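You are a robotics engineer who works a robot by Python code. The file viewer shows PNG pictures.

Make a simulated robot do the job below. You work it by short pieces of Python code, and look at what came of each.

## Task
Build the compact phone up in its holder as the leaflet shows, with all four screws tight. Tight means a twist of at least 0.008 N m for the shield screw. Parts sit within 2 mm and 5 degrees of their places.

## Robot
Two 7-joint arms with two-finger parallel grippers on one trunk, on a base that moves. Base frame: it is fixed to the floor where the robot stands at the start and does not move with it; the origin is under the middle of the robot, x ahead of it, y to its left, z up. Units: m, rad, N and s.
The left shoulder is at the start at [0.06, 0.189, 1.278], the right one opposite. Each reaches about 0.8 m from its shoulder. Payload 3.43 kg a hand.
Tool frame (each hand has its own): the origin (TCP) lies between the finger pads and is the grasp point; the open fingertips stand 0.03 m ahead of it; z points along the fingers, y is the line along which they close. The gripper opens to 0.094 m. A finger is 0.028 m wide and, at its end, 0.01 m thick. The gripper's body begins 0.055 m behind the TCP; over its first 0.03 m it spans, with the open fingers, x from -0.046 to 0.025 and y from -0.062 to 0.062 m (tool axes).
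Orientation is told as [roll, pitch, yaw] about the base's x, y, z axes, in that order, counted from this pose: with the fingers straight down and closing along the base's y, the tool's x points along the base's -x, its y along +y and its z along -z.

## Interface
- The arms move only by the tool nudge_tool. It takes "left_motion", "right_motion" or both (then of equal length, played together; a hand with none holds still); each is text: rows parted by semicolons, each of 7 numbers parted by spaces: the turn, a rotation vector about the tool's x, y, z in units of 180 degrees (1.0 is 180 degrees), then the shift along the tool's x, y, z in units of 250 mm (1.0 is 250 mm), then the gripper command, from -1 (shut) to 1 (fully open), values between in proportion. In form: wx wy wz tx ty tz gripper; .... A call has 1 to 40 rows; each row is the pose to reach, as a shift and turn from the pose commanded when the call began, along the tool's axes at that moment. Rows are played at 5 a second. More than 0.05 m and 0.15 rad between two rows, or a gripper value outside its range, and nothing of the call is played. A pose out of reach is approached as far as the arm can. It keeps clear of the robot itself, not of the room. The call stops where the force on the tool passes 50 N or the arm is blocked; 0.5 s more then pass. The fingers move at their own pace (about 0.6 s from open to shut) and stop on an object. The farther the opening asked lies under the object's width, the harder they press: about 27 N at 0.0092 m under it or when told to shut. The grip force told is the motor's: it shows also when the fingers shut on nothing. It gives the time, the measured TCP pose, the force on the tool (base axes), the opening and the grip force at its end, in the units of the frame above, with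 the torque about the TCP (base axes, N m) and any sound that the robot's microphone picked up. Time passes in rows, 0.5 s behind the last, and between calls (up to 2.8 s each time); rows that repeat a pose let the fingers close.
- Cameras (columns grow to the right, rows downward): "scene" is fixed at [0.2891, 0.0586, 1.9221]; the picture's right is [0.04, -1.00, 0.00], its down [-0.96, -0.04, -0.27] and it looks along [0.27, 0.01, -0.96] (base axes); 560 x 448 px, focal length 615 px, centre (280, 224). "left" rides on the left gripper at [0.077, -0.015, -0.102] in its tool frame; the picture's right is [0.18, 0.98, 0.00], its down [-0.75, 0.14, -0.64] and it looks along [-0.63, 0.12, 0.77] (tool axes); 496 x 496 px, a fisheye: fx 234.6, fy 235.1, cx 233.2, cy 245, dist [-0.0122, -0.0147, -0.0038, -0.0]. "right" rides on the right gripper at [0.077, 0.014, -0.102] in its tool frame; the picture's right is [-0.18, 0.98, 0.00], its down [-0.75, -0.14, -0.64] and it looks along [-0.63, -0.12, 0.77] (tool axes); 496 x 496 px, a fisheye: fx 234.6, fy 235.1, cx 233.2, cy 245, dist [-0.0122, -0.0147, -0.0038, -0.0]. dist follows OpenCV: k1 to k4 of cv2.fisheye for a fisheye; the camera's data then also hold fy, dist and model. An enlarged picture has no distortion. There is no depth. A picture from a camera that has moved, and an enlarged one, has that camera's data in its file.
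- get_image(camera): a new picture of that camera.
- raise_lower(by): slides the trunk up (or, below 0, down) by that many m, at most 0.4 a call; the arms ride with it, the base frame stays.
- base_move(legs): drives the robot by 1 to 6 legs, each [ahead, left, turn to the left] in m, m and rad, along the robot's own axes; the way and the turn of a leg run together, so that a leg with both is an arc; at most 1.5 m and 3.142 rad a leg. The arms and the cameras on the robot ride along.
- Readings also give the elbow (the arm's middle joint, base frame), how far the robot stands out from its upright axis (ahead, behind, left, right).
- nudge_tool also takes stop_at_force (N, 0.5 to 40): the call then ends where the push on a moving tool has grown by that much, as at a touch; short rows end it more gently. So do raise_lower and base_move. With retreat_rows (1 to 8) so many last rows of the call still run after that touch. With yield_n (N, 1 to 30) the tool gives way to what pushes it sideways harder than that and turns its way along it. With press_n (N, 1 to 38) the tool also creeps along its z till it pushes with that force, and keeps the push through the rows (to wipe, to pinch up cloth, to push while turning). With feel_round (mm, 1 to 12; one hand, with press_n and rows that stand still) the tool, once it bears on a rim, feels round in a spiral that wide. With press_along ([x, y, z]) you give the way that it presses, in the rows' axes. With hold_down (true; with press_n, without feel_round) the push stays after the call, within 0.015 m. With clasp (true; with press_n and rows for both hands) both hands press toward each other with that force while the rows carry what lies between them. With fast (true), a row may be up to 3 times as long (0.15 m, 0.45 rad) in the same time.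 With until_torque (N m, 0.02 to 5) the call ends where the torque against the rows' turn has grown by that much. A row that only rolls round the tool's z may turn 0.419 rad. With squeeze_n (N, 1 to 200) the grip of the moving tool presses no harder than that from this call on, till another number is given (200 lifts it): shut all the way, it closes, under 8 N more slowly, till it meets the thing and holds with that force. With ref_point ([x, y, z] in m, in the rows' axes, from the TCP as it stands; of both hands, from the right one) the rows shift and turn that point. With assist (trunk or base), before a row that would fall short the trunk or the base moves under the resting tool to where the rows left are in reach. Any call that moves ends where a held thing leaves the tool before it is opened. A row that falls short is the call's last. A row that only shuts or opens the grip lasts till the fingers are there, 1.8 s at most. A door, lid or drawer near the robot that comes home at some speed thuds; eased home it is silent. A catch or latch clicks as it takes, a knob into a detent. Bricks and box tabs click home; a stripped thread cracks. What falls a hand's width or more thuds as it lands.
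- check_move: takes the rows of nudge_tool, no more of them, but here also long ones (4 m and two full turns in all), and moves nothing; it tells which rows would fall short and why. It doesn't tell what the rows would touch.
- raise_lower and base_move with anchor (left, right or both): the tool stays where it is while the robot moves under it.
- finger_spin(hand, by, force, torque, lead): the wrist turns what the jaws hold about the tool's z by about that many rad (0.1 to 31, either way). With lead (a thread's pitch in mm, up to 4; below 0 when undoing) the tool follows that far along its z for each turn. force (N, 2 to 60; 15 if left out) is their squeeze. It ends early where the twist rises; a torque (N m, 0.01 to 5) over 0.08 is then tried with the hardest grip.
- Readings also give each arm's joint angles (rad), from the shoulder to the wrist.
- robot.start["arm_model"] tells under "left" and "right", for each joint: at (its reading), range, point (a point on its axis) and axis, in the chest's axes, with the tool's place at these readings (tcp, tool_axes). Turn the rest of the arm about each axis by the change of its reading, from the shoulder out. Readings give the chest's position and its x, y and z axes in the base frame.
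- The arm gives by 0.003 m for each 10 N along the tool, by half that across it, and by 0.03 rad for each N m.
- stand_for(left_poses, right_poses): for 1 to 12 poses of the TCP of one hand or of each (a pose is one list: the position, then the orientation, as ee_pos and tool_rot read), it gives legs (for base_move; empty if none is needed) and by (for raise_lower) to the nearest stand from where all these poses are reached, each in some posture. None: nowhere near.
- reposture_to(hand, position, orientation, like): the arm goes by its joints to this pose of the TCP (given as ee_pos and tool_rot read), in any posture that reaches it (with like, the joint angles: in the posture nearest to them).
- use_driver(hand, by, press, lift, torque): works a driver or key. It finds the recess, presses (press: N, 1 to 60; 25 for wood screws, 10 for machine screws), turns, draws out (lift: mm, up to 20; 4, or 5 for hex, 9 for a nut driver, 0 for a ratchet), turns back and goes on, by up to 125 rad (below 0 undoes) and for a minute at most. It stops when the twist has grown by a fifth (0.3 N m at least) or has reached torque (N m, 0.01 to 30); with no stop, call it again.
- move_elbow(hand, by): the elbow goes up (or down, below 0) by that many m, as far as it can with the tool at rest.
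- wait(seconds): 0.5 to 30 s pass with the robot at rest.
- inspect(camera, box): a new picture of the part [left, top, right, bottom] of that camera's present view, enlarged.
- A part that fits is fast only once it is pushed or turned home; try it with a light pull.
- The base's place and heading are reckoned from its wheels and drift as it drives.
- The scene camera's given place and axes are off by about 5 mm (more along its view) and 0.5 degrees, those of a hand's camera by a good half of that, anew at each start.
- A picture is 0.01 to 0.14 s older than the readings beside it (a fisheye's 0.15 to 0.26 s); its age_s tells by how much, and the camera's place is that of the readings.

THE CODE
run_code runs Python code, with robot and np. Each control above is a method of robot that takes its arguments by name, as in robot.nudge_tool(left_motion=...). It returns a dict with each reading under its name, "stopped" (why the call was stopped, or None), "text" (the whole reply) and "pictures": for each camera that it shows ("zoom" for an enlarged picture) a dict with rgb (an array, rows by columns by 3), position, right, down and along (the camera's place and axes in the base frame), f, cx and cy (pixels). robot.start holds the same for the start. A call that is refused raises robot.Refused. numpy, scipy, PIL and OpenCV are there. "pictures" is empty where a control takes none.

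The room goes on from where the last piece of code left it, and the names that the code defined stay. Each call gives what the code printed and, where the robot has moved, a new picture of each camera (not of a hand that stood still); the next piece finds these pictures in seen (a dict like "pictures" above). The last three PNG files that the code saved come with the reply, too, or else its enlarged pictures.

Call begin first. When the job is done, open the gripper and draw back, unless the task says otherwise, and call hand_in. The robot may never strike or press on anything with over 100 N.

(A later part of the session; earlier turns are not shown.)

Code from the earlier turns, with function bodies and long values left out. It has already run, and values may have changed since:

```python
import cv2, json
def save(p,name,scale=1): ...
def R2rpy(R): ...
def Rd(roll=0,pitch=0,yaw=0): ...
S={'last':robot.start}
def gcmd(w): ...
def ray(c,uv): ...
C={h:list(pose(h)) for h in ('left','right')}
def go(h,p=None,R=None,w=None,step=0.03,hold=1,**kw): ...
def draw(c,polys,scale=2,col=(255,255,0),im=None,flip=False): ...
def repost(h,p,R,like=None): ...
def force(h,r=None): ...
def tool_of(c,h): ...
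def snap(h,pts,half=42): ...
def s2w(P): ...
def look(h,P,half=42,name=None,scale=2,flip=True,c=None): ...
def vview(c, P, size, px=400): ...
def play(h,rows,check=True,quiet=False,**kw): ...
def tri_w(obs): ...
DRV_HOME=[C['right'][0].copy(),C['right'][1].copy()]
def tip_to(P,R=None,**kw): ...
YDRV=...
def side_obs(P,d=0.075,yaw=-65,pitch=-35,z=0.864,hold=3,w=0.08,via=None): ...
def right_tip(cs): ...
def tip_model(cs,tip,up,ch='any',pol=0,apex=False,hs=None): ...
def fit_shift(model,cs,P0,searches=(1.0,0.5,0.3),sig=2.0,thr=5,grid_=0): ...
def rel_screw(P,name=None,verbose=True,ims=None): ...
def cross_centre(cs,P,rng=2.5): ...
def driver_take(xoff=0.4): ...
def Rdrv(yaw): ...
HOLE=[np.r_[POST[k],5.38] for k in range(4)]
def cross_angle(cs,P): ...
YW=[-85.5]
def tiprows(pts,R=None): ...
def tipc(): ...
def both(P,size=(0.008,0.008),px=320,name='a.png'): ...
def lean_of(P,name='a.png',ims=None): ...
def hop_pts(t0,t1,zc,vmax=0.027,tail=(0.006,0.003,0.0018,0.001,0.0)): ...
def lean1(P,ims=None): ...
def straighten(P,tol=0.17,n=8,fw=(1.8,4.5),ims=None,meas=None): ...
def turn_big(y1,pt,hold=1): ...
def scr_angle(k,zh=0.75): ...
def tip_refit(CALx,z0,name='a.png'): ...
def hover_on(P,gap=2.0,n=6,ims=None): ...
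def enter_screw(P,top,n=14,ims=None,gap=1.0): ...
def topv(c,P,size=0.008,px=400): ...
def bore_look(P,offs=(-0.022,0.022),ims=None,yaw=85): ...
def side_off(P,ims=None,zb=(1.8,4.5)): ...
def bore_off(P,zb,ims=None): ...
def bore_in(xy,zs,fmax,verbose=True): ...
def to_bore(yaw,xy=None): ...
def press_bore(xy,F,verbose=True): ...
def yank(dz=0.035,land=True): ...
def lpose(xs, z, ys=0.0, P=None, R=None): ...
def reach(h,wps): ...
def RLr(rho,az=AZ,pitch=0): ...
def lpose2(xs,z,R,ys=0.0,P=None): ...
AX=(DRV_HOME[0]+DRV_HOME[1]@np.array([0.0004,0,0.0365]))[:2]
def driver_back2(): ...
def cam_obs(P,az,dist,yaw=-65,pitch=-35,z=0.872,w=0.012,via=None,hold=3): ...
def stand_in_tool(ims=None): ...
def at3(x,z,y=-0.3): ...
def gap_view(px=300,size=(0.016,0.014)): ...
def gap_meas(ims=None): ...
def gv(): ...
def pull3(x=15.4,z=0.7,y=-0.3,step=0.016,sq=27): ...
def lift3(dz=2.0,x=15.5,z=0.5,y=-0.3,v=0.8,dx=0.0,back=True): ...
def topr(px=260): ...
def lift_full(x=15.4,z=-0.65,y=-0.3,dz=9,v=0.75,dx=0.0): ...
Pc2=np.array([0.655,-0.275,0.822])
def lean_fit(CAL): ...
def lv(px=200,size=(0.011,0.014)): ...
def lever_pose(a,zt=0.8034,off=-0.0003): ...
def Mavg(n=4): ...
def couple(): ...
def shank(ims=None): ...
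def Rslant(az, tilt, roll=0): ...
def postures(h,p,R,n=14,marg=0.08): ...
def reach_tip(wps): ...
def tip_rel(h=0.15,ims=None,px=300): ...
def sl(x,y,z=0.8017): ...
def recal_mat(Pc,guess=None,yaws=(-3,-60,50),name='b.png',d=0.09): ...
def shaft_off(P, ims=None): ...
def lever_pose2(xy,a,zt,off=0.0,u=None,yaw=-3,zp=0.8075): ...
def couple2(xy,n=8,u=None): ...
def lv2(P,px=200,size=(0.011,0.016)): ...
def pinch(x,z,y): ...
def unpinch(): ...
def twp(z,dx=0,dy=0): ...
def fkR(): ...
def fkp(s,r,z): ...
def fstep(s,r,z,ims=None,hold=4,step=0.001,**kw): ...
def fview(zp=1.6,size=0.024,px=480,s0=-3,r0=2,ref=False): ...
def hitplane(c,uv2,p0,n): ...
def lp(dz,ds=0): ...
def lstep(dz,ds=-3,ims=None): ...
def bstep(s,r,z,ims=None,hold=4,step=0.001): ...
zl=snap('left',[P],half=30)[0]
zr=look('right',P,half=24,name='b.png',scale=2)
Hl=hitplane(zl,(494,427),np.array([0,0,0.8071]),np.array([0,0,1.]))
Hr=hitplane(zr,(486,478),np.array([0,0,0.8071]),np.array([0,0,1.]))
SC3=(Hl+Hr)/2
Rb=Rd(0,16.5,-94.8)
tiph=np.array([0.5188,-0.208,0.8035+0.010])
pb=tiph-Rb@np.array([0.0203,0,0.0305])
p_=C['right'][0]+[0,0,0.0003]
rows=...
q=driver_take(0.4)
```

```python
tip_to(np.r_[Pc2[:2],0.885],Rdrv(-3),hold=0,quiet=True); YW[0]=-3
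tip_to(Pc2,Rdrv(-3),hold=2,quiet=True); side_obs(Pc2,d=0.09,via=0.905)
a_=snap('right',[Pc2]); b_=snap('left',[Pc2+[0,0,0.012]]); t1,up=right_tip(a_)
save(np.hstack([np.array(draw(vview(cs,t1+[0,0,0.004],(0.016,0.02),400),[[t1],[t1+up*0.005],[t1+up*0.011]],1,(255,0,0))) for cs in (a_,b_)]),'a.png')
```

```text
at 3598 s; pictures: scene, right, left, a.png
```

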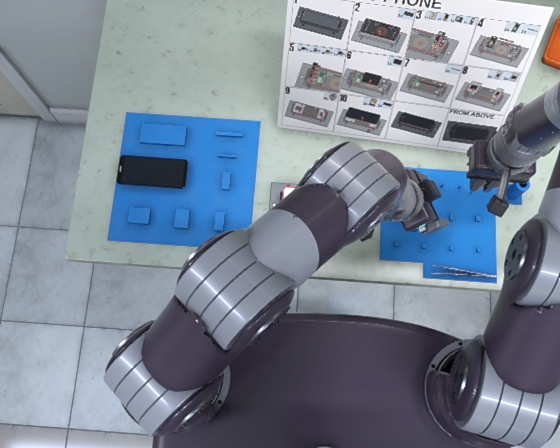

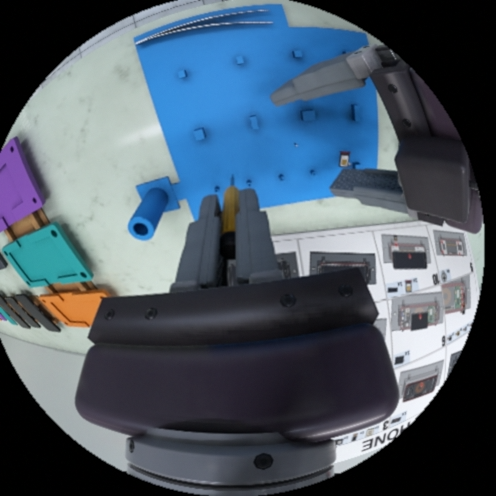

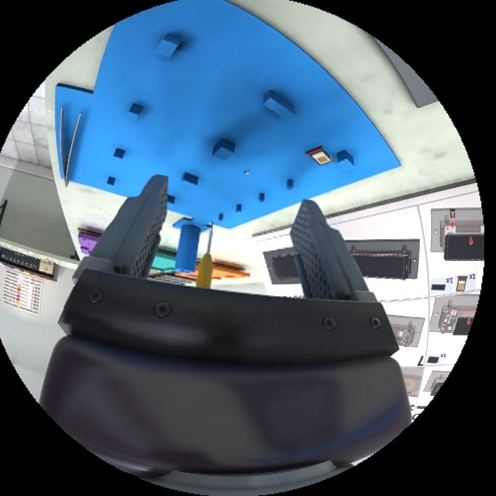

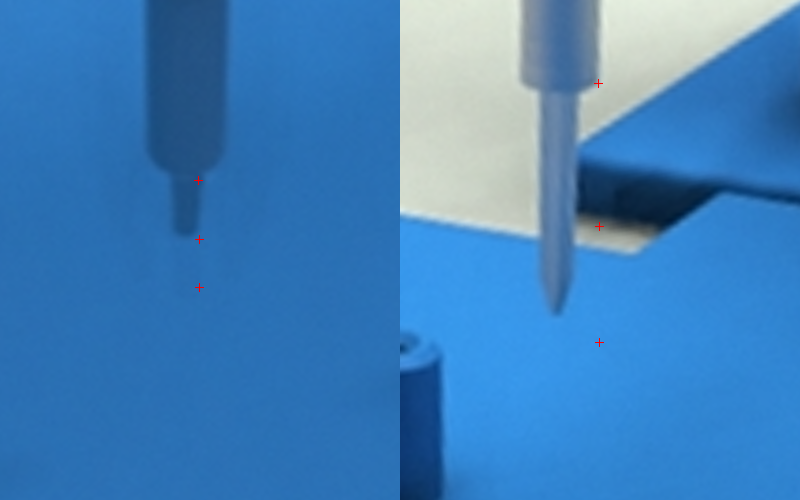

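```python
vs=[vview(cs,t1+[0,0,0.004],(0.016,0.02),400) for cs in (a_,b_)]
Q,res=tri_w([(vs[0],vs[0]['position']+ray(vs[0],np.array([186.,240.]))*0.2),(vs[1],vs[1]['position']+ray(vs[1],np.array([157.,316.]))*0.2)])
p,R=tool_of(a_[0],'right'); g0=(Q-p)@R*1e3; print(g0,res)
d=ray(vs[0],np.array([186.,240.]))@R; o=(vs[0]['position']-p)@R*1e3; g=o+d*(94.2-o[2])/d[2]; print(g)
Pc3=np.array([0.645,-0.27,0.818])
CALx=recal_mat(Pc3,guess=g[:2],name='b.png')
```

```text
[-0.9286  0.0867 93.5854] [np.float64(2.792524940251549e-05), np.float64(2.7925249402389306e-05)]
[-1.1525  0.0274 94.2   ]
x [ 0.02 -0.   -0.01 -0.53 -0.05  0.    0.03  0.01] inl [(42, 42), (39, 40), (37, 40)] sd [0.   0.   0.03 0.39 0.02 0.02 0.02 0.02]
[[-1.24 -0.01 94.5 ]
 [-1.2  -0.01 94.5 ]
 [-0.21  0.04 94.5 ]]
left sees tip off by [ 0.04 -0.6   1.39]
left sees tip off by [0.34 0.02 0.33]
left sees tip off by [-0.22 -0.45  0.76]
[-1.1993 -0.0063 94.5     0.0208 -0.0007]
at 3609 s; pictures: scene, right, left, b.png
```

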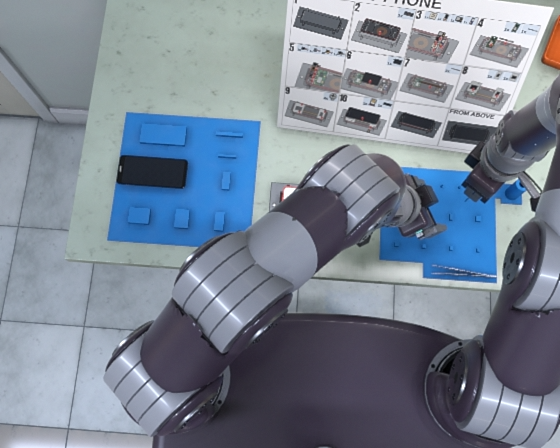

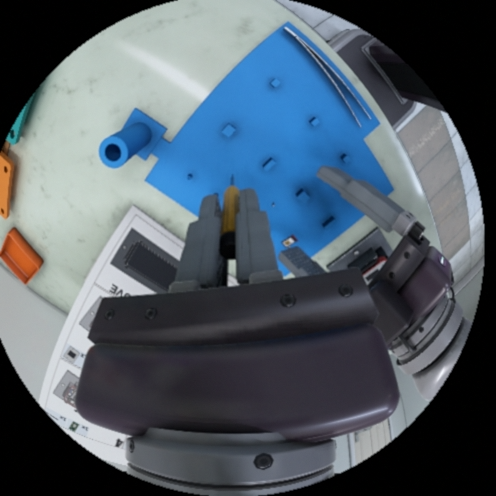

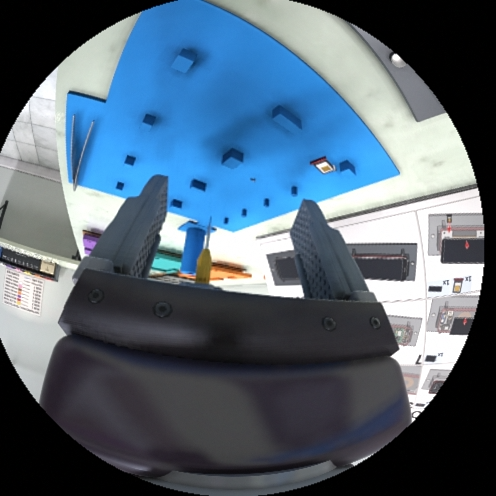

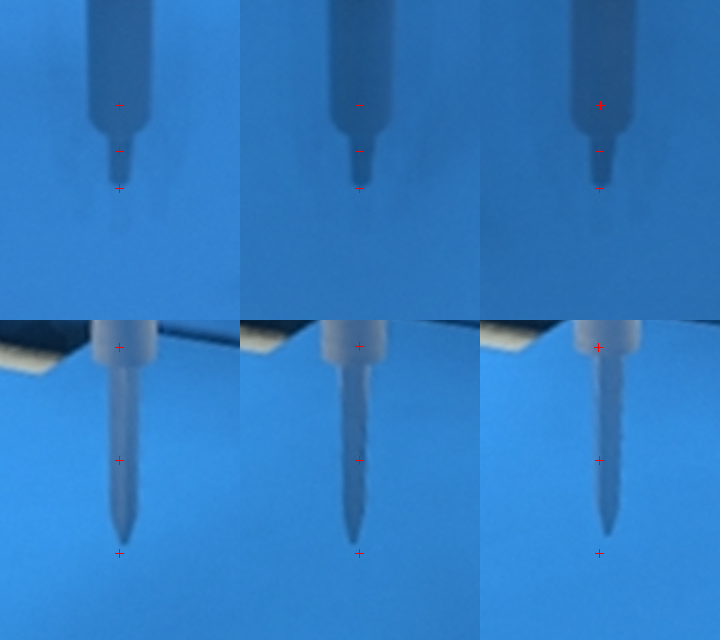

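```python
tip_refit(CALx,94.0,None); print(YDRV[:5])
P=SC3.copy()
side_obs(P,d=0.085,yaw=-48,via=0.905)
turn_big(0,tipc()+[0,0,0.01],hold=0)
tip_to(np.r_[P[:2],0.828],hold=0,quiet=True); tip_to(P+[0,0,0.007],hold=4,step=0.005)
a_=snap('right',[P+[0,0,0.003]]); b_=snap('left',[P+[0,0,0.012]]); t1,up=right_tip(a_)
cc=cross_centre(a_,P); print(cc, cross_angle(a_,cc))
save(np.hstack([np.array(draw(vview(cs,P+[0,0,0.002],(0.016,0.02),400),[[t1],[P],[cc]],1,(255,0,0))) for cs in (a_,b_)]),'a.png')
```

```text
[[-1.07  0.03 94.  ]
 [-1.01  0.02 94.  ]
 [-0.12  0.27 94.  ]]
left sees tip off by [ 0.06 -0.32  0.78]
left sees tip off by [ 0.26  0.15 -0.06]
left sees tip off by [-0.15 -0.21  0.31]
[-1.0116  0.0275 94.      0.0208 -0.0007]
right at [ 0.6763 -0.1567  0.9081] [-0.   1.2 -0. ] err [-0.8  1.5 -0.9] [0.  0.2 0.2] F [0.1, 0.04, -0.17] w 0.0125 gf 23.7
[ 0.6759 -0.1562  0.8071] 37.477184073184084
at 3617 s; pictures: scene, right, left, a.png
```

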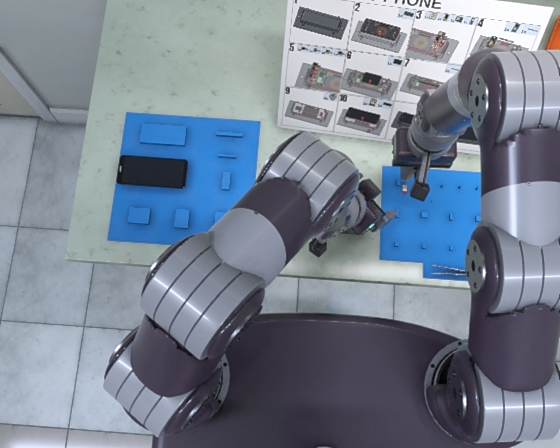

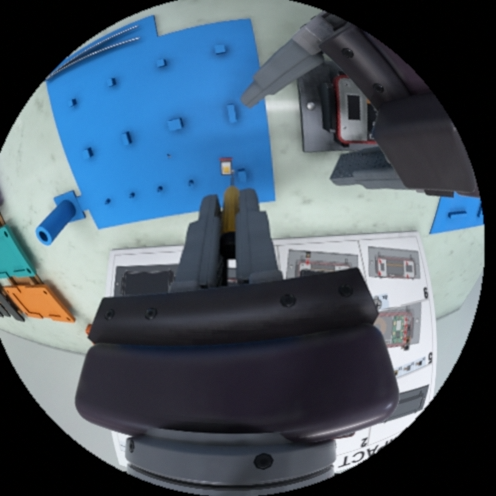

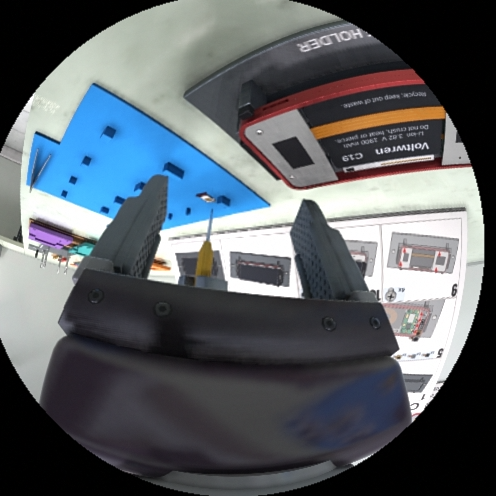

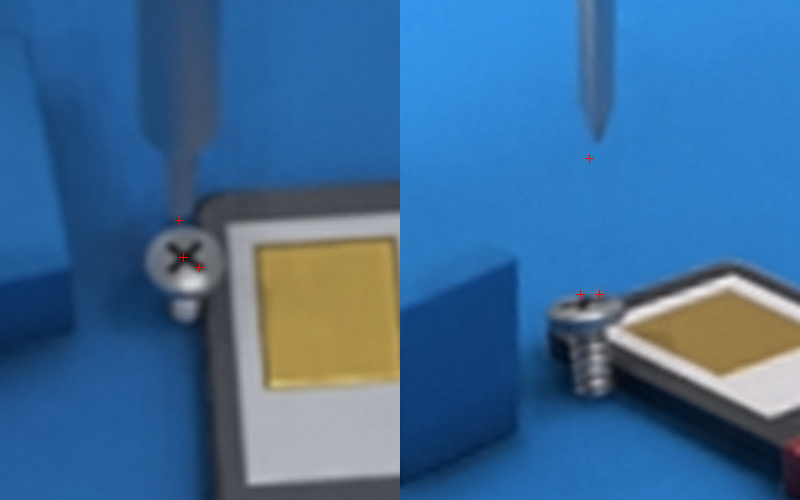

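```python
P=np.array([0.6757,-0.1564,0.8071])
turn_big(37.5,P+[0,0,0.004],hold=4)
ims=[]
d,s1=rel_screw(P,ims=ims)
a_=snap('right',[P+[0,0,0.003]]); cc=cross_centre(a_,P); print(s1,cc,cross_angle(a_,cc))
save(np.hstack(ims),'a.png',1.5)
```

```text
tip-head [-1.15  0.27  3.93] res 0.01 F [-0.2  -0.41 -0.06]
[ 0.6769 -0.1561  0.8076] [ 0.6768 -0.1565  0.8071] 36.42668167166247
at 3619 s; pictures: scene, right, a.png
```

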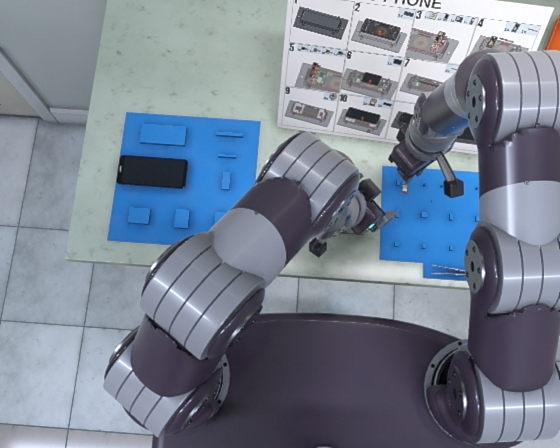

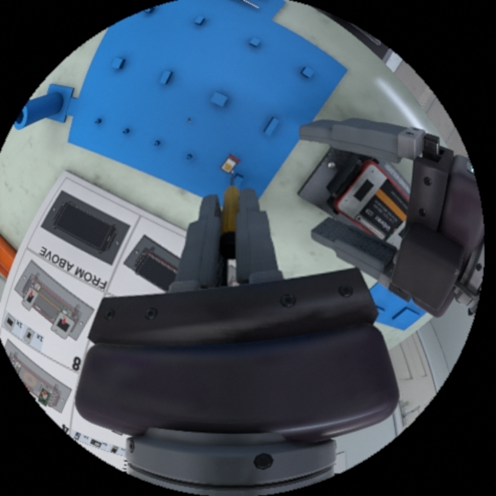

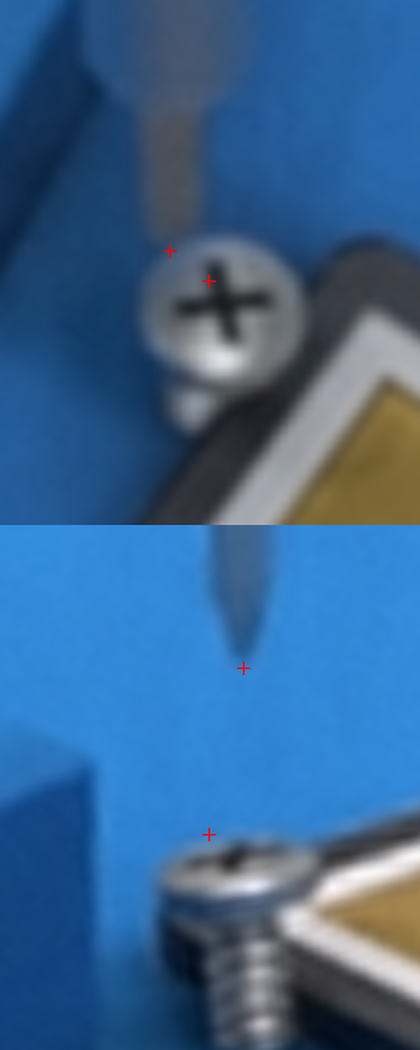

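```python
rel_screw_edge=rel_screw
TRK={}
def trk_set(key,cs,Sp):
    v=vview(cs,Sp,(0.012,0.012),360); TRK[key]=(Sp.copy(),np.float32(v['rgb']))
def trk(key,cs,mask=None):
    Sp,ref=TRK[key]; v=vview(cs,Sp,(0.018,0.018),540); im=np.float32(v['rgb'])
    m=np.ones((360,360),np.float32); m[:215,120:240]=0; m[:120]=0
    if mask is not None: m=mask
    def nz(a): 
        a=np.log(a+15); return a-cv2.GaussianBlur(a,(0,0),12)
    r=cv2.matchTemplate(nz(im),nz(ref)*m[...,None],cv2.TM_CCORR); j,i=np.unravel_index(r.argmax(),r.shape)
    sub=lambda a,b,c:0.5*(a-c)/(a-2*b+c)
    du=i+sub(*r[j,i-1:i+2])-90; dv=j+sub(*r[j-1:j+2,i])-90
    return Sp+(du*v['right']+dv*v['down'])*0.012/360, v['along']
def rel_screw_trk(P,name=None,verbose=True,ims=None):
    a_=snap('right',[P+[0,0,0.002]]); b_=snap('left',[P+[0,0,0.010]])
    t1,up=right_tip(a_); s1,v1=trk('r',a_); s2,v2=trk('l',b_)
    t2,_=fit_shift(lambda q:tip_model(b_,q,up),b_,t1+(s2-s1),(0.4,0.3),grid_=2.5)
    A_=np.vstack([np.eye(3)-np.outer(v,v) for v in (v1,v2)]); y_=np.r_[A_[:3]@(t1-s1),A_[3:]@(t2-s2)]; d=np.linalg.lstsq(A_,y_,rcond=None)[0]
    if verbose: print(' tip-head',(d*1e3).round(2),'res %.2f'%(np.linalg.norm(A_@d-y_)*1e3),'F',force('right'))
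    if name or ims is not None:
        o=[]
        for cs,s_,t_ in ((a_,s1,t1),(b_,s2,t2)):
            v=vview(cs,s_+[0,0,0.001],(0.008,0.010),280); o.append(np.array(draw(v,[[s_],[t_]],1,(255,0,0))))
        if name: save(np.hstack(o),name)
        if ims is not None: ims.append(np.vstack(o))
    return d,s1
a_=snap('right',[P+[0,0,0.002]]); b_=snap('left',[P+[0,0,0.010]])
cc=cross_centre(a_,P)
va=vview(a_,cc,(0.008,0.008),480); vb=vview(b_,P,(0.008,0.008),480)
def gridim(v):
    im=v['rgb'].copy()
    for k in range(0,480,60): cv2.line(im,(k,0),(k,10),(255,255,0)); cv2.line(im,(0,k),(10,k),(255,255,0))
    cv2.drawMarker(im,(240,240),(255,0,0),cv2.MARKER_CROSS,14); return im
save(np.hstack([gridim(va),gridim(vb)]),'a.png')
```

```text
at 3619 s; pictures: a.png
```

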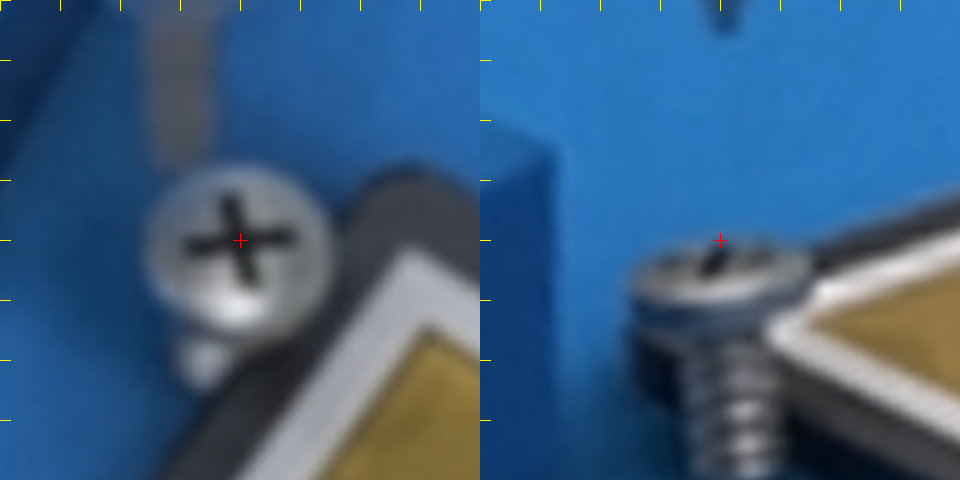

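```python
trk_set('r',a_,cc); trk_set('l',b_,P+(-0.06*vb['right']+0.32*vb['down'])*1e-3)
rel_screw=rel_screw_trk
turn_big(36.8,tipc(),hold=2)
ims=[]
top=hover_on(P,gap=2.0,n=5,ims=ims)
save(np.hstack(ims),'a.png',1.3)
```

```text
tip-head [-0.69  1.45  4.34] res 0.13 F [ 0.46 -0.1  -0.06]
 tip-head [ 0.44 -0.42  2.18] res 0.11 F [-0.19  0.05 -0.15]
 tip-head [-0.05 -0.03  2.13] res 0.10 F [ 0.2   0.15 -0.09]
 tip-head [-0.33 -0.11  2.15] res 0.09 F [ 0.11 -0.14 -0.1 ]
 tip-head [0.32 0.25 2.07] res 0.11 F [-0.03 -0.09  0.  ]
top cmd [ 0.676  -0.1574  0.8065] sd [0.19 0.12 0.08]
at 3627 s; pictures: scene, a.png
```

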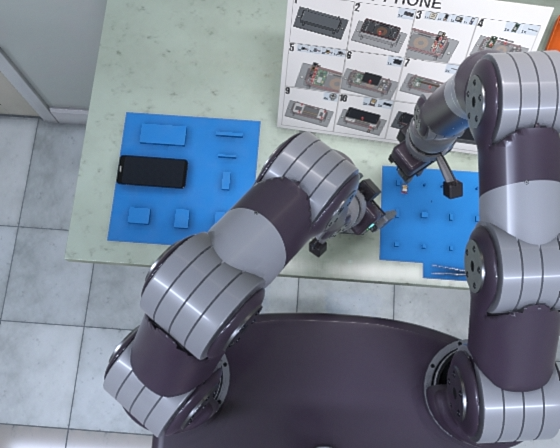

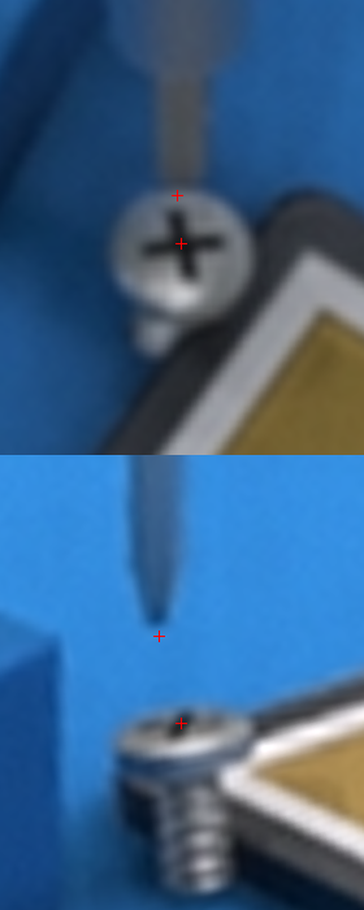

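```python
ims=[]
ok=enter_screw(P,top,ims=ims); print(ok)
d,s1=rel_screw(P,ims=ims)
save(np.hstack(ims),'a.png',1.5)
```

```text
tip-head [0.03 0.16 1.4 ] res 0.16 F [ 0.01  0.07 -0.09]
 tip-head [0.06 0.15 1.14] res 0.09 F [-0.27 -0.2  -0.43]
right at [ 0.6767 -0.157   0.8988] [-0.   1.2 36.8] err [-0.3  1.2  0.4] [ 0.1 -0.2 -0. ] F [-0.01, -0.55, 2.15] w 0.0125 gf 23.2
True
 tip-head [ 0.31 -0.05 -0.97] res 0.07 F [-0.01 -0.55  2.15]
at 3632 s; pictures: scene, right, a.png
```

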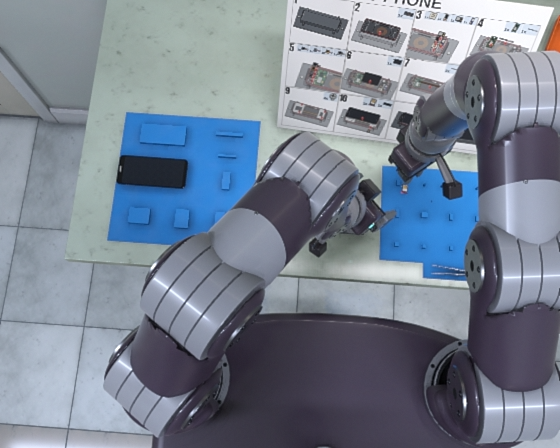

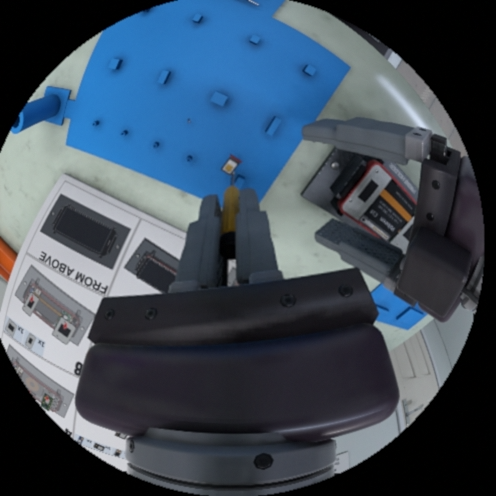

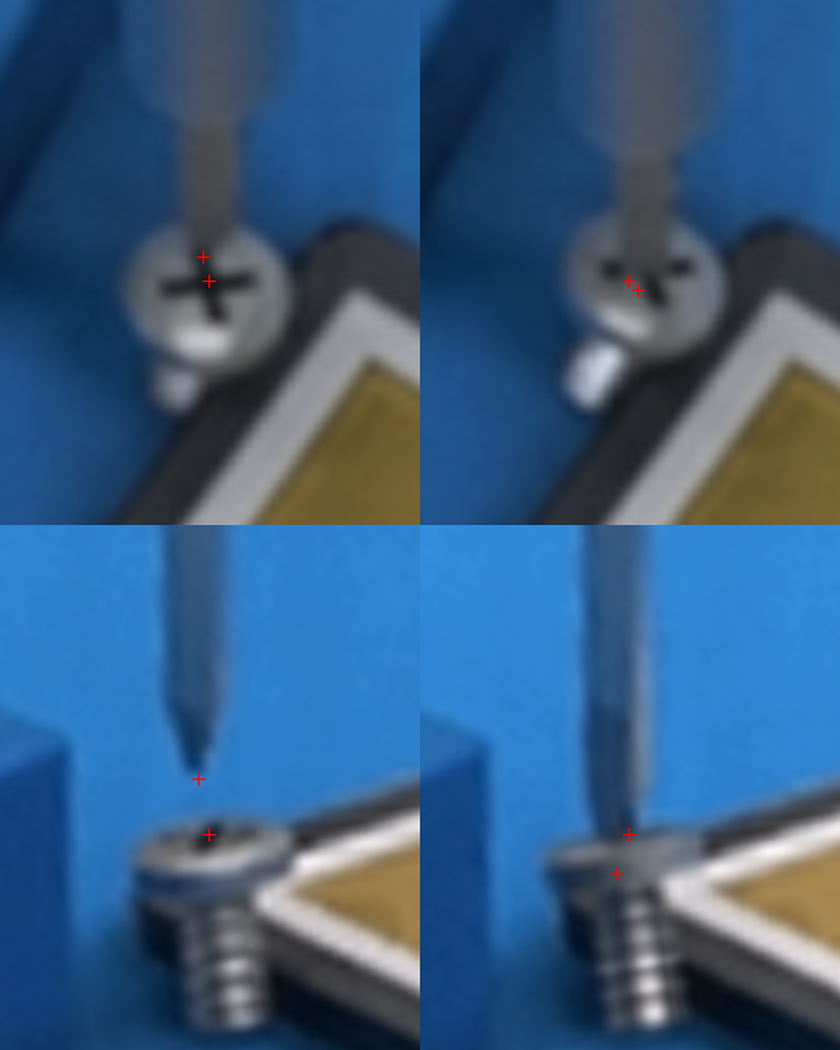

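```python
def lean_view(P,ims):
    a_=snap('right',[P]); b_=snap('left',[P+[0,0,0.010]]); t1,up=right_tip(a_)
    t2,_=fit_shift(lambda q:tip_model(b_,q,up),b_,t1,(0.4,0.3),grid_=2.5); o=[]; rs=[]
    for cs,t_ in ((a_,t1),(b_,t2)):
        v=vview(cs,t_-[0,0,0.0008],(0.006,0.006),300); im=np.uint8(255*(v['rgb']/255.)**0.8).copy()
        for dx in (-40,40): cv2.line(im,(150+dx,255),(150+dx,299),(255,0,0))
        for dx in (-79,79): cv2.line(im,(150+dx,20),(150+dx,60),(255,0,0))
        o.append(im); rs.append(v['right'][:2])
    ims.append(np.vstack(o)); print('F',force('right'),'tipc',tipc()); return np.array(rs)
t=tipc()+np.array([-0.8,0.3,0.0])*1e-3
ims=[]
play('right',tiprows([t]*6),check=False,quiet=True); RS=lean_view(P,ims)
save(np.hstack(ims),'a.png',1.5); print(RS)
```

```text
F [ 0.92 -0.65  2.61] tipc [ 0.6752 -0.1573  0.8048]
[[ 0.4152 -0.9097]
 [-0.7375 -0.6753]]
at 3633 s; pictures: scene, a.png
```

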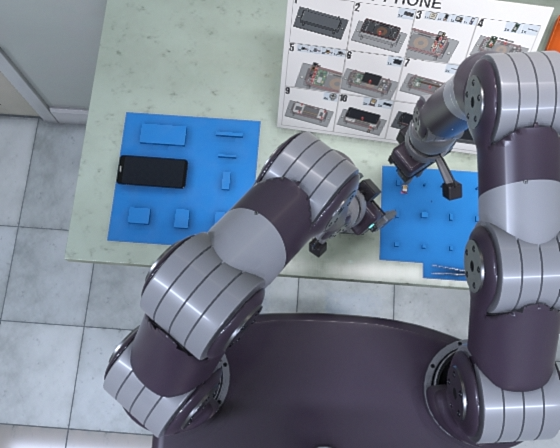

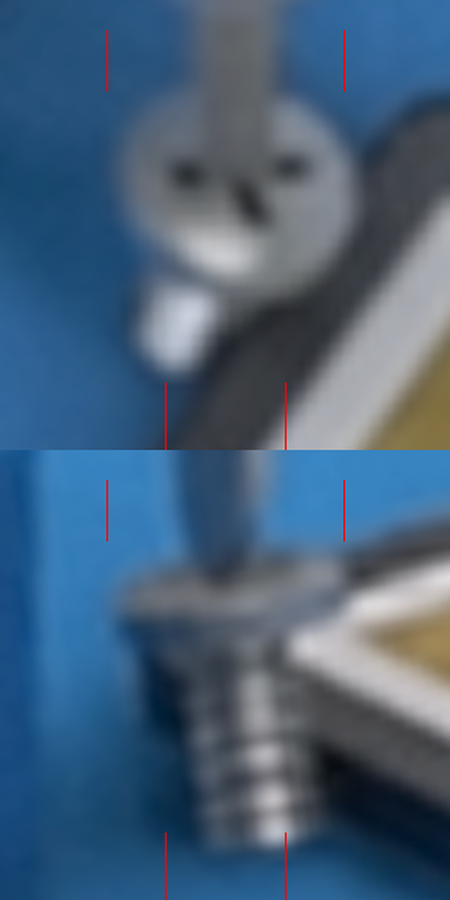

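```python
t=tipc()+np.array([-0.65,0.25,0.1])*1e-3
ims=[]
play('right',tiprows([t]*6),check=False,quiet=True); RS=lean_view(P,ims)
save(np.hstack(ims),'a.png',1.5)
```

```text
F [ 0.38 -0.18  2.74] tipc [ 0.6745 -0.157   0.8049]
at 3634 s; pictures: scene, a.png
```

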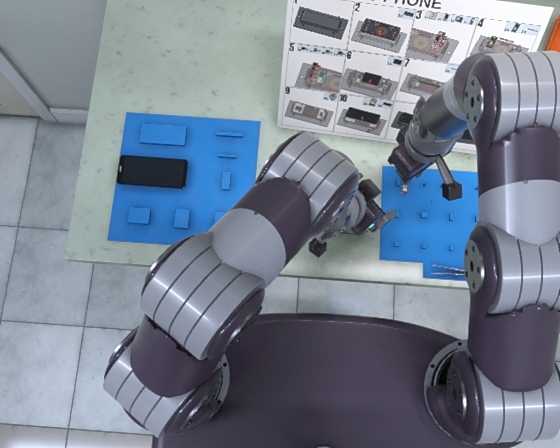

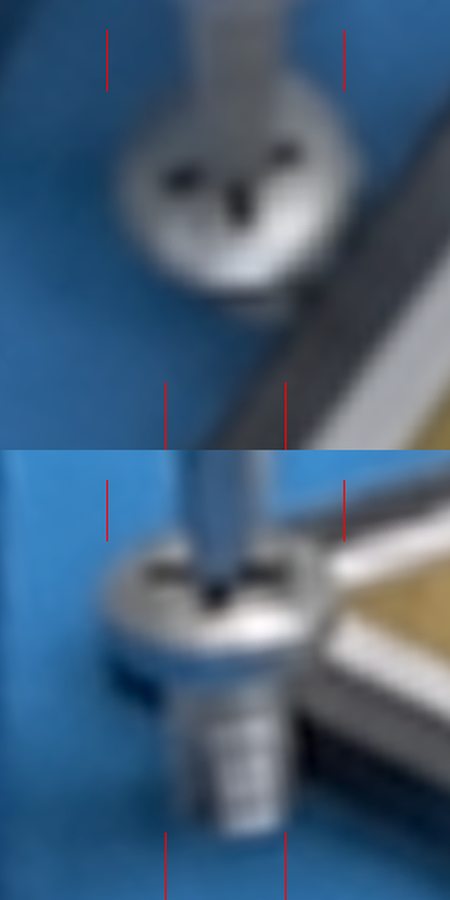

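```python
t=tipc()+np.array([0.2,-0.35,-0.1])*1e-3
ims=[]
play('right',tiprows([t]*6),check=False,quiet=True); RS=lean_view(P,ims)
save(np.hstack(ims),'a.png',1.5)
```

```text
F [ 0.19 -0.2   2.97] tipc [ 0.6747 -0.1574  0.8048]
at 3636 s; pictures: scene, a.png
```

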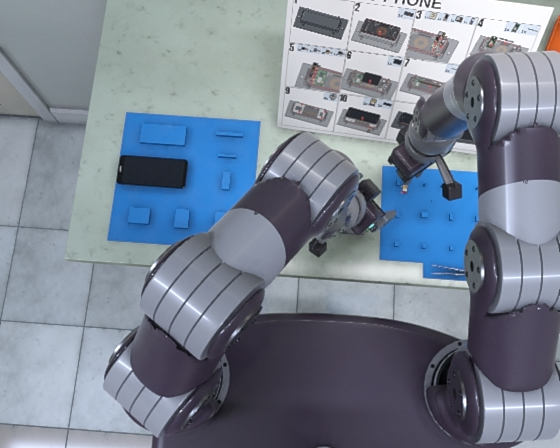

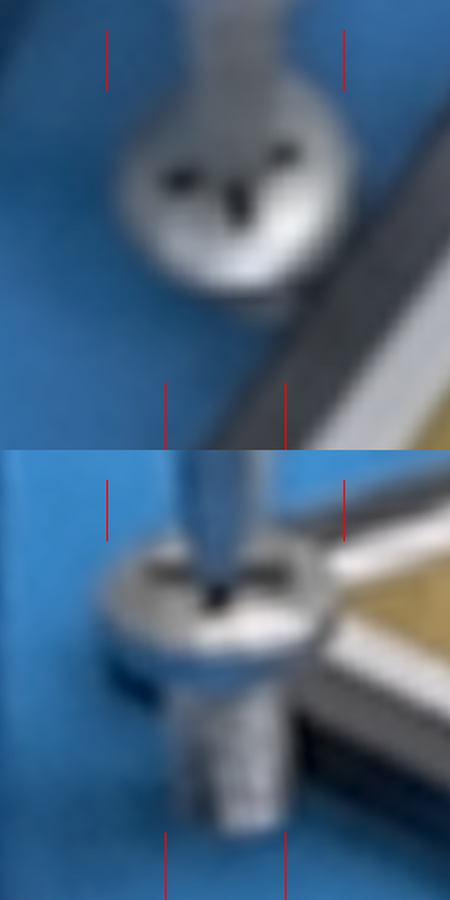

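```python
t=tipc()+np.array([0.15,-0.4,0.0])*1e-3
ims=[]
play('right',tiprows([t]*6),check=False,quiet=True); RS=lean_view(P,ims)
save(np.hstack(ims),'a.png',1.5)
```

```text
F [-0.2  -0.09  2.66] tipc [ 0.6749 -0.1578  0.8048]
at 3637 s; pictures: scene, a.png
```

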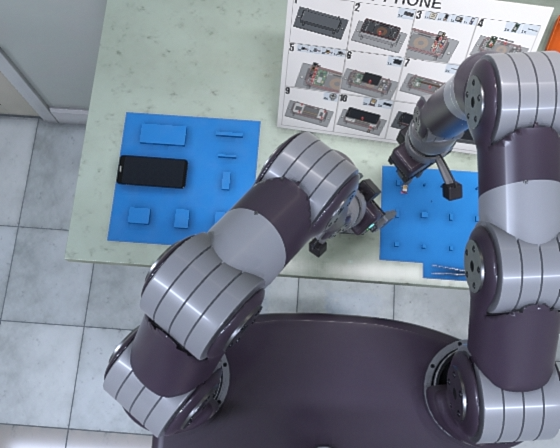

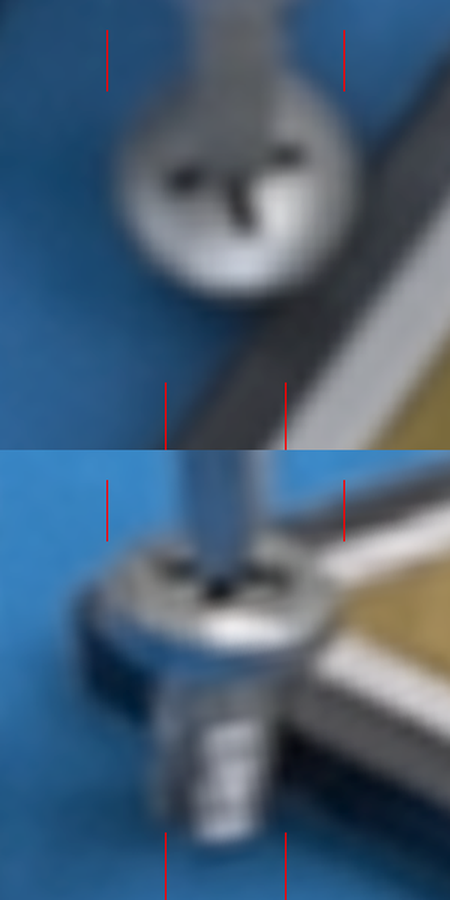

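```python
t=tipc()+np.array([0.5,0.0,0.0])*1e-3
ims=[]
play('right',tiprows([t]*6),check=False,quiet=True); RS=lean_view(P,ims)
save(np.hstack(ims),'a.png',1.5)
```

```text
F [-0.22  0.12  2.87] tipc [ 0.6754 -0.1578  0.8048]
at 3638 s; pictures: scene, a.png
```

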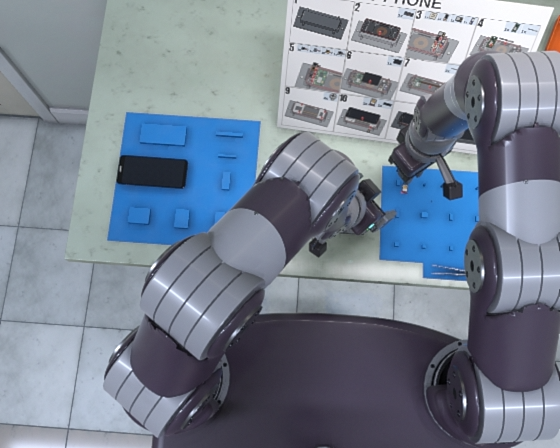

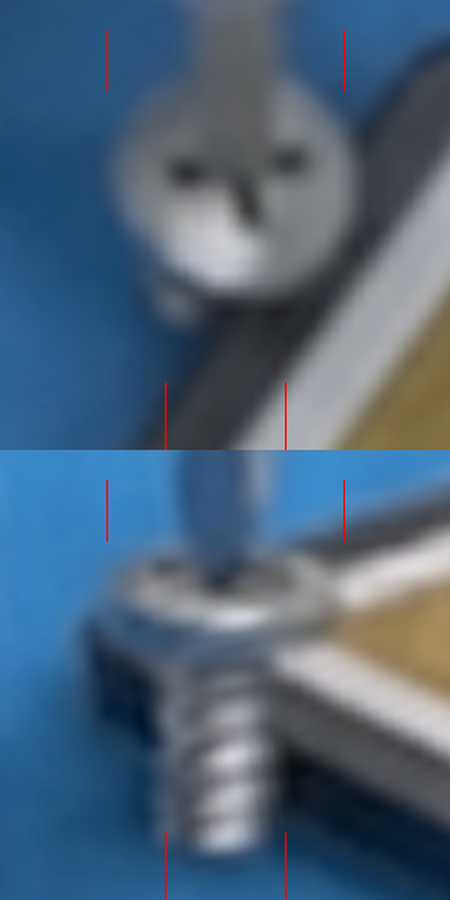

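```python
rel_screw=rel_screw_edge
A_=np.array([0.656,-0.183,0.8049])
play('right',tiprows(hop_pts(tipc(),A_,0.820)+[A_]*4),check=False)
ims=[]; PA=np.r_[A_[:2]+[0.0005,0.001],0.8071]
lean_view(PA,ims); save(np.hstack(ims),'a.png',1.5)
```

```text
right at [ 0.6567 -0.1824  0.8989] [-0.   1.2 36.8] err [0.2 0.7 1. ] [-0.1 -0.4 -0. ] F [0.72, -0.52, 2.1] w 0.0125 gf 23.9
F [ 0.72 -0.52  2.1 ] tipc [ 0.656  -0.183   0.8049]
at 3641 s; pictures: scene, right, a.png
```

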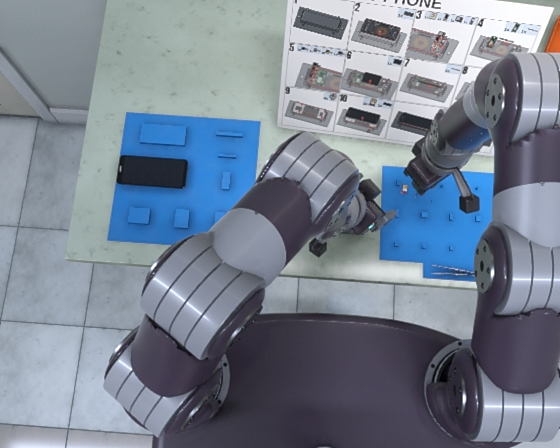

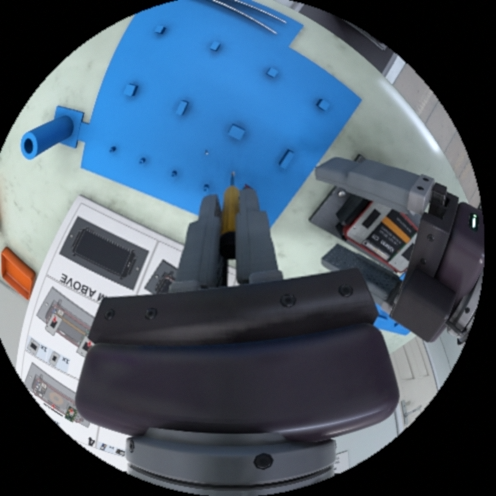

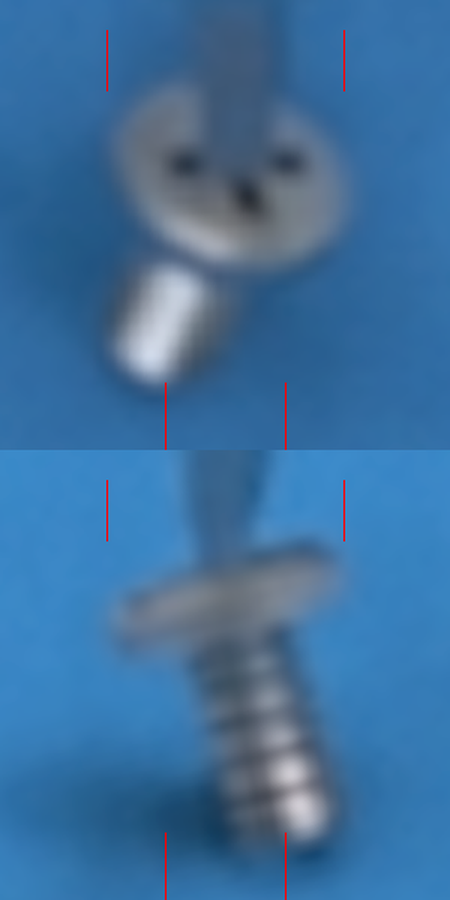

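```python
ims=[]
ok=straighten(PA,meas=lambda P,im:lean_of(P,ims=im),ims=ims); print(ok)
print(lean1(PA)*1e3)
save(np.hstack(ims),'a.png',1.2)
```

```text
lean [-1.12  0.4 ] [ 0.72 -0.52  2.1 ]
  lean [0.15 0.13] [ 0.83 -0.42  2.98]
  lean [0.3  0.19] [0.12 0.24 3.61]
  lean [0.5  0.25] [-0.33  0.61  3.37]
  lean [0.75 0.34] [-0.32  0.33  3.22]
  lean [-0.18 -0.31] [-0.32 -0.16  3.04]
  lean [-0.2  -0.48] [ 0.44 -0.1   3.  ]
  lean [-0.23 -0.51] [-0.04  0.    2.89]
False
[-0.132  -0.4137]
at 3650 s; pictures: scene, a.png
```

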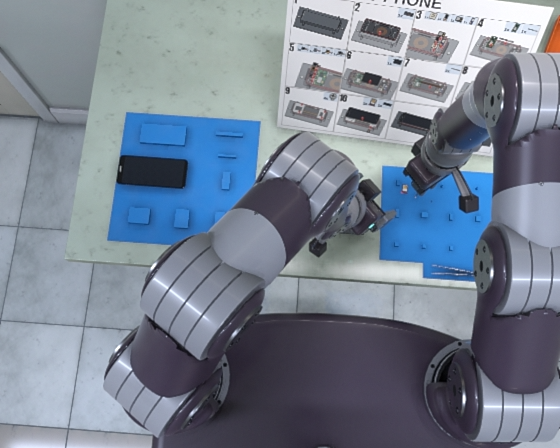

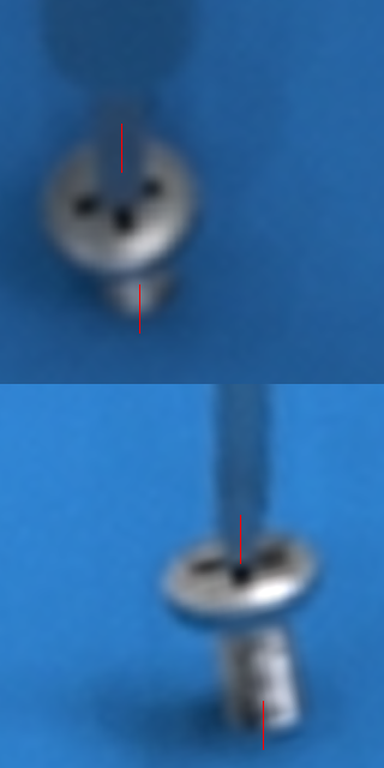

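```python
def straighten2(P,tol=0.2,n=10,fw=(1.8,4.5),ims=None,meas=None):
    meas=meas or lean1; got=[]
    for k in range(n):
        im_=[]; d=meas(P,im_); f=force('right'); print('  lean',(d*1e3).round(2),f)
        ok=np.linalg.norm(d)<tol*1e-3 and fw[0]<f[2]<fw[1] and np.linalg.norm(f[:2])<0.8
        if ok or k==n-1 or np.linalg.norm(d)>0.0022: break
        got.append(tipc()+np.r_[d+f[:2]/6.7*0.6e-3,np.clip((f[2]-np.mean(fw))/2.6,-0.6,0.8)*1e-3]); t=np.mean(got[-2:],0)
        play('right',tiprows([t]*7),check=False,quiet=True)
    if ims is not None: ims+=im_
    return ok
ims=[]
print(straighten2(PA,tol=0.3,ims=ims))
H0=s2w(HOLE[0]); H1=s2w(HOLE[1]); print(H0,H1)
def obs_pose(P,d=0.112,yaw=-90,pitch=-36,z=0.880):
    u=np.array([-np.cos(np.radians(yaw)),-np.sin(np.radians(yaw))]); R=Rd(0,pitch,yaw); return np.r_[np.array(P[:2])+d*u+0.014*R[:2,1],z],R
pO,RO=obs_pose(H0,yaw=-85); print(pO,reach('left',[(pO,RO)]))
for p_,R_ in [(C['left'][0]+[0,0.02,0.035],C['left'][1]),(np.r_[pO[:2],0.905],RO),(pO,RO)]:
    go('left',p_,R_,hold=1,quiet=True,step=0.02)
    d=lean1(PA,ims); print('after leg',(d*1e3).round(2),force('right'))
    if np.linalg.norm(d)>0.0004 or force('right')[2]<1.5: print(straighten2(PA,tol=0.35))
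save(np.hstack(ims),'a.png')
```

```text
lean [-0.13 -0.41] [-0.04  0.    2.89]
  lean [0.35 0.21] [0.   0.26 2.88]
  lean [0.33 0.2 ] [0.02 0.2  2.76]
  lean [-0.78 -0.42] [0.3  0.04 3.04]
  lean [-0.37 -0.07] [-0.05  0.3   3.13]
  lean [-0.41 -0.01] [0.22 0.09 3.3 ]
  lean [-0.47  0.01] [0.17 0.12 3.02]
  lean [0.55 0.25] [-0.24 -0.75  2.99]
  lean [0.5  0.25] [-0.31 -0.44  3.06]
  lean [0.3  0.16] [0.06 0.18 2.95]
False
[0.6468 0.0393 0.8318] [0.604  0.0405 0.8318]
[0.651  0.1521 0.88  ] every row is in reach
after leg [0.25 0.13] [-0.9  0.6  3.1]
after leg [ 0.01 -0.73] [0.  0.8 3.3]
  lean [ 0.01 -0.72] [0.  0.8 3.3]
  lean [ 0.13 -0.03] [0.03 0.18 5.19]
  lean [ 0.26 -0.23] [ 0.03 -0.33  2.81]
True
after leg [ 0.25 -0.26] [ 0.7 -0.8  2.5]
at 3673 s; pictures: scene, left, a.png
```

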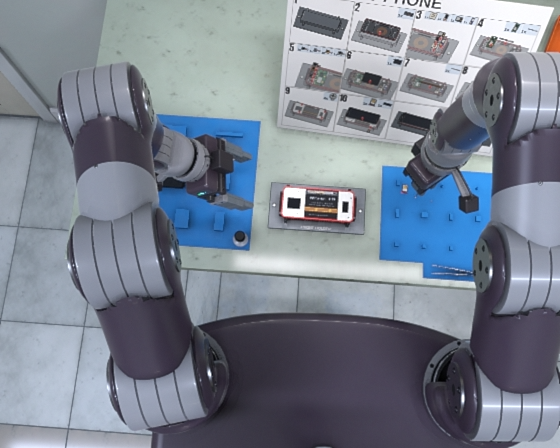

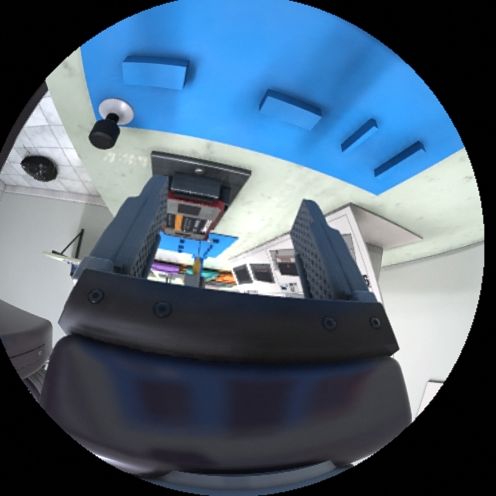

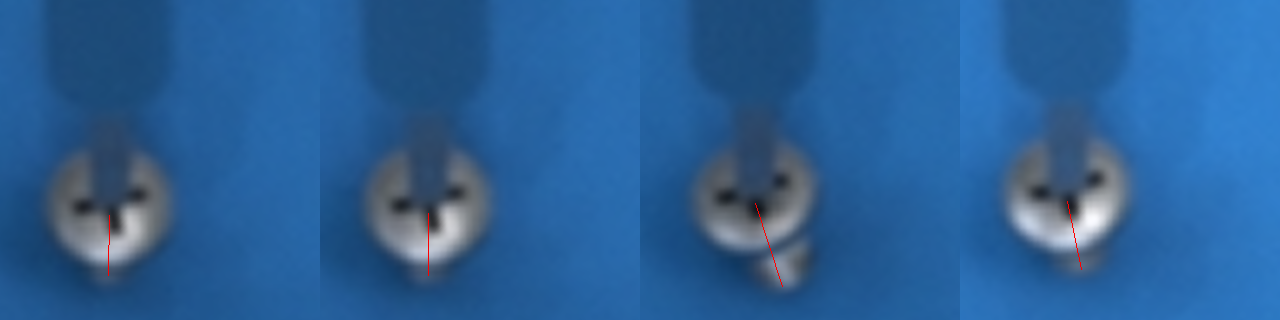

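```python
ims=[]
print(straighten2(PA,tol=0.3,ims=ims,fw=(1.5,4.5)))
f=force('right'); t0=tipc()+[0,0,f[2]/2.6*1e-3]; TA=t0.copy()
play('right',tiprows([t0,t0+[0,0,0.0004]]+[t0+[0,0,0.0008]]*33),check=False,quiet=True)
a_,b_,vs=both(PA,px=320,name=None); ims+=[v['rgb'] for v in vs]
save(np.hstack(ims),'a.png')
```

```text
lean [ 0.27 -0.25] [ 0.7 -0.8  2.5]
  lean [-1.04  0.52] [ 0.57 -0.08  2.09]
  lean [0.49 0.24] [ 0.33 -0.14  3.01]
  lean [0.45 0.23] [-0.06  0.28  3.02]
  lean [-0.1  -0.02] [-0.02 -0.49  2.5 ]
True
at 3687 s; pictures: scene, a.png
```

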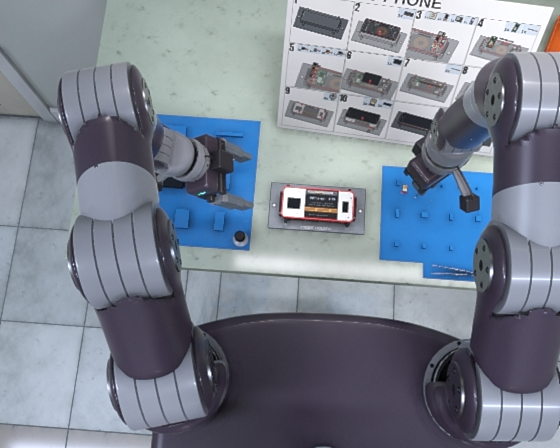

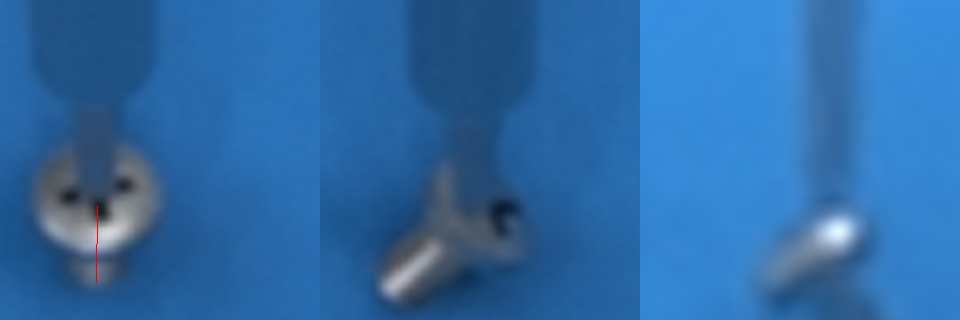

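```python
a_=snap('right',[PA]); b_=snap('left',[PA+[0,0,0.006]]); t1,up=right_tip(a_)
va=vview(a_,t1,(0.008,0.008),480); vb=vview(b_,t1,(0.008,0.008),480)
save(np.hstack([gridim(va),gridim(vb)]),'a.png'); print(t1,tipc(),force('right'),va['right'],va['down'],vb['right'],vb['down'])
```

```text
[ 0.6548 -0.1825  0.8069] [ 0.6557 -0.1829  0.806 ] [ 0.11  0.02 -0.18] [ 0.4174 -0.9087  0.    ] [-0.8457 -0.3884 -0.3659] [-0.998  -0.0633  0.    ] [-0.0148  0.2332 -0.9723]
at 3687 s; pictures: a.png
```

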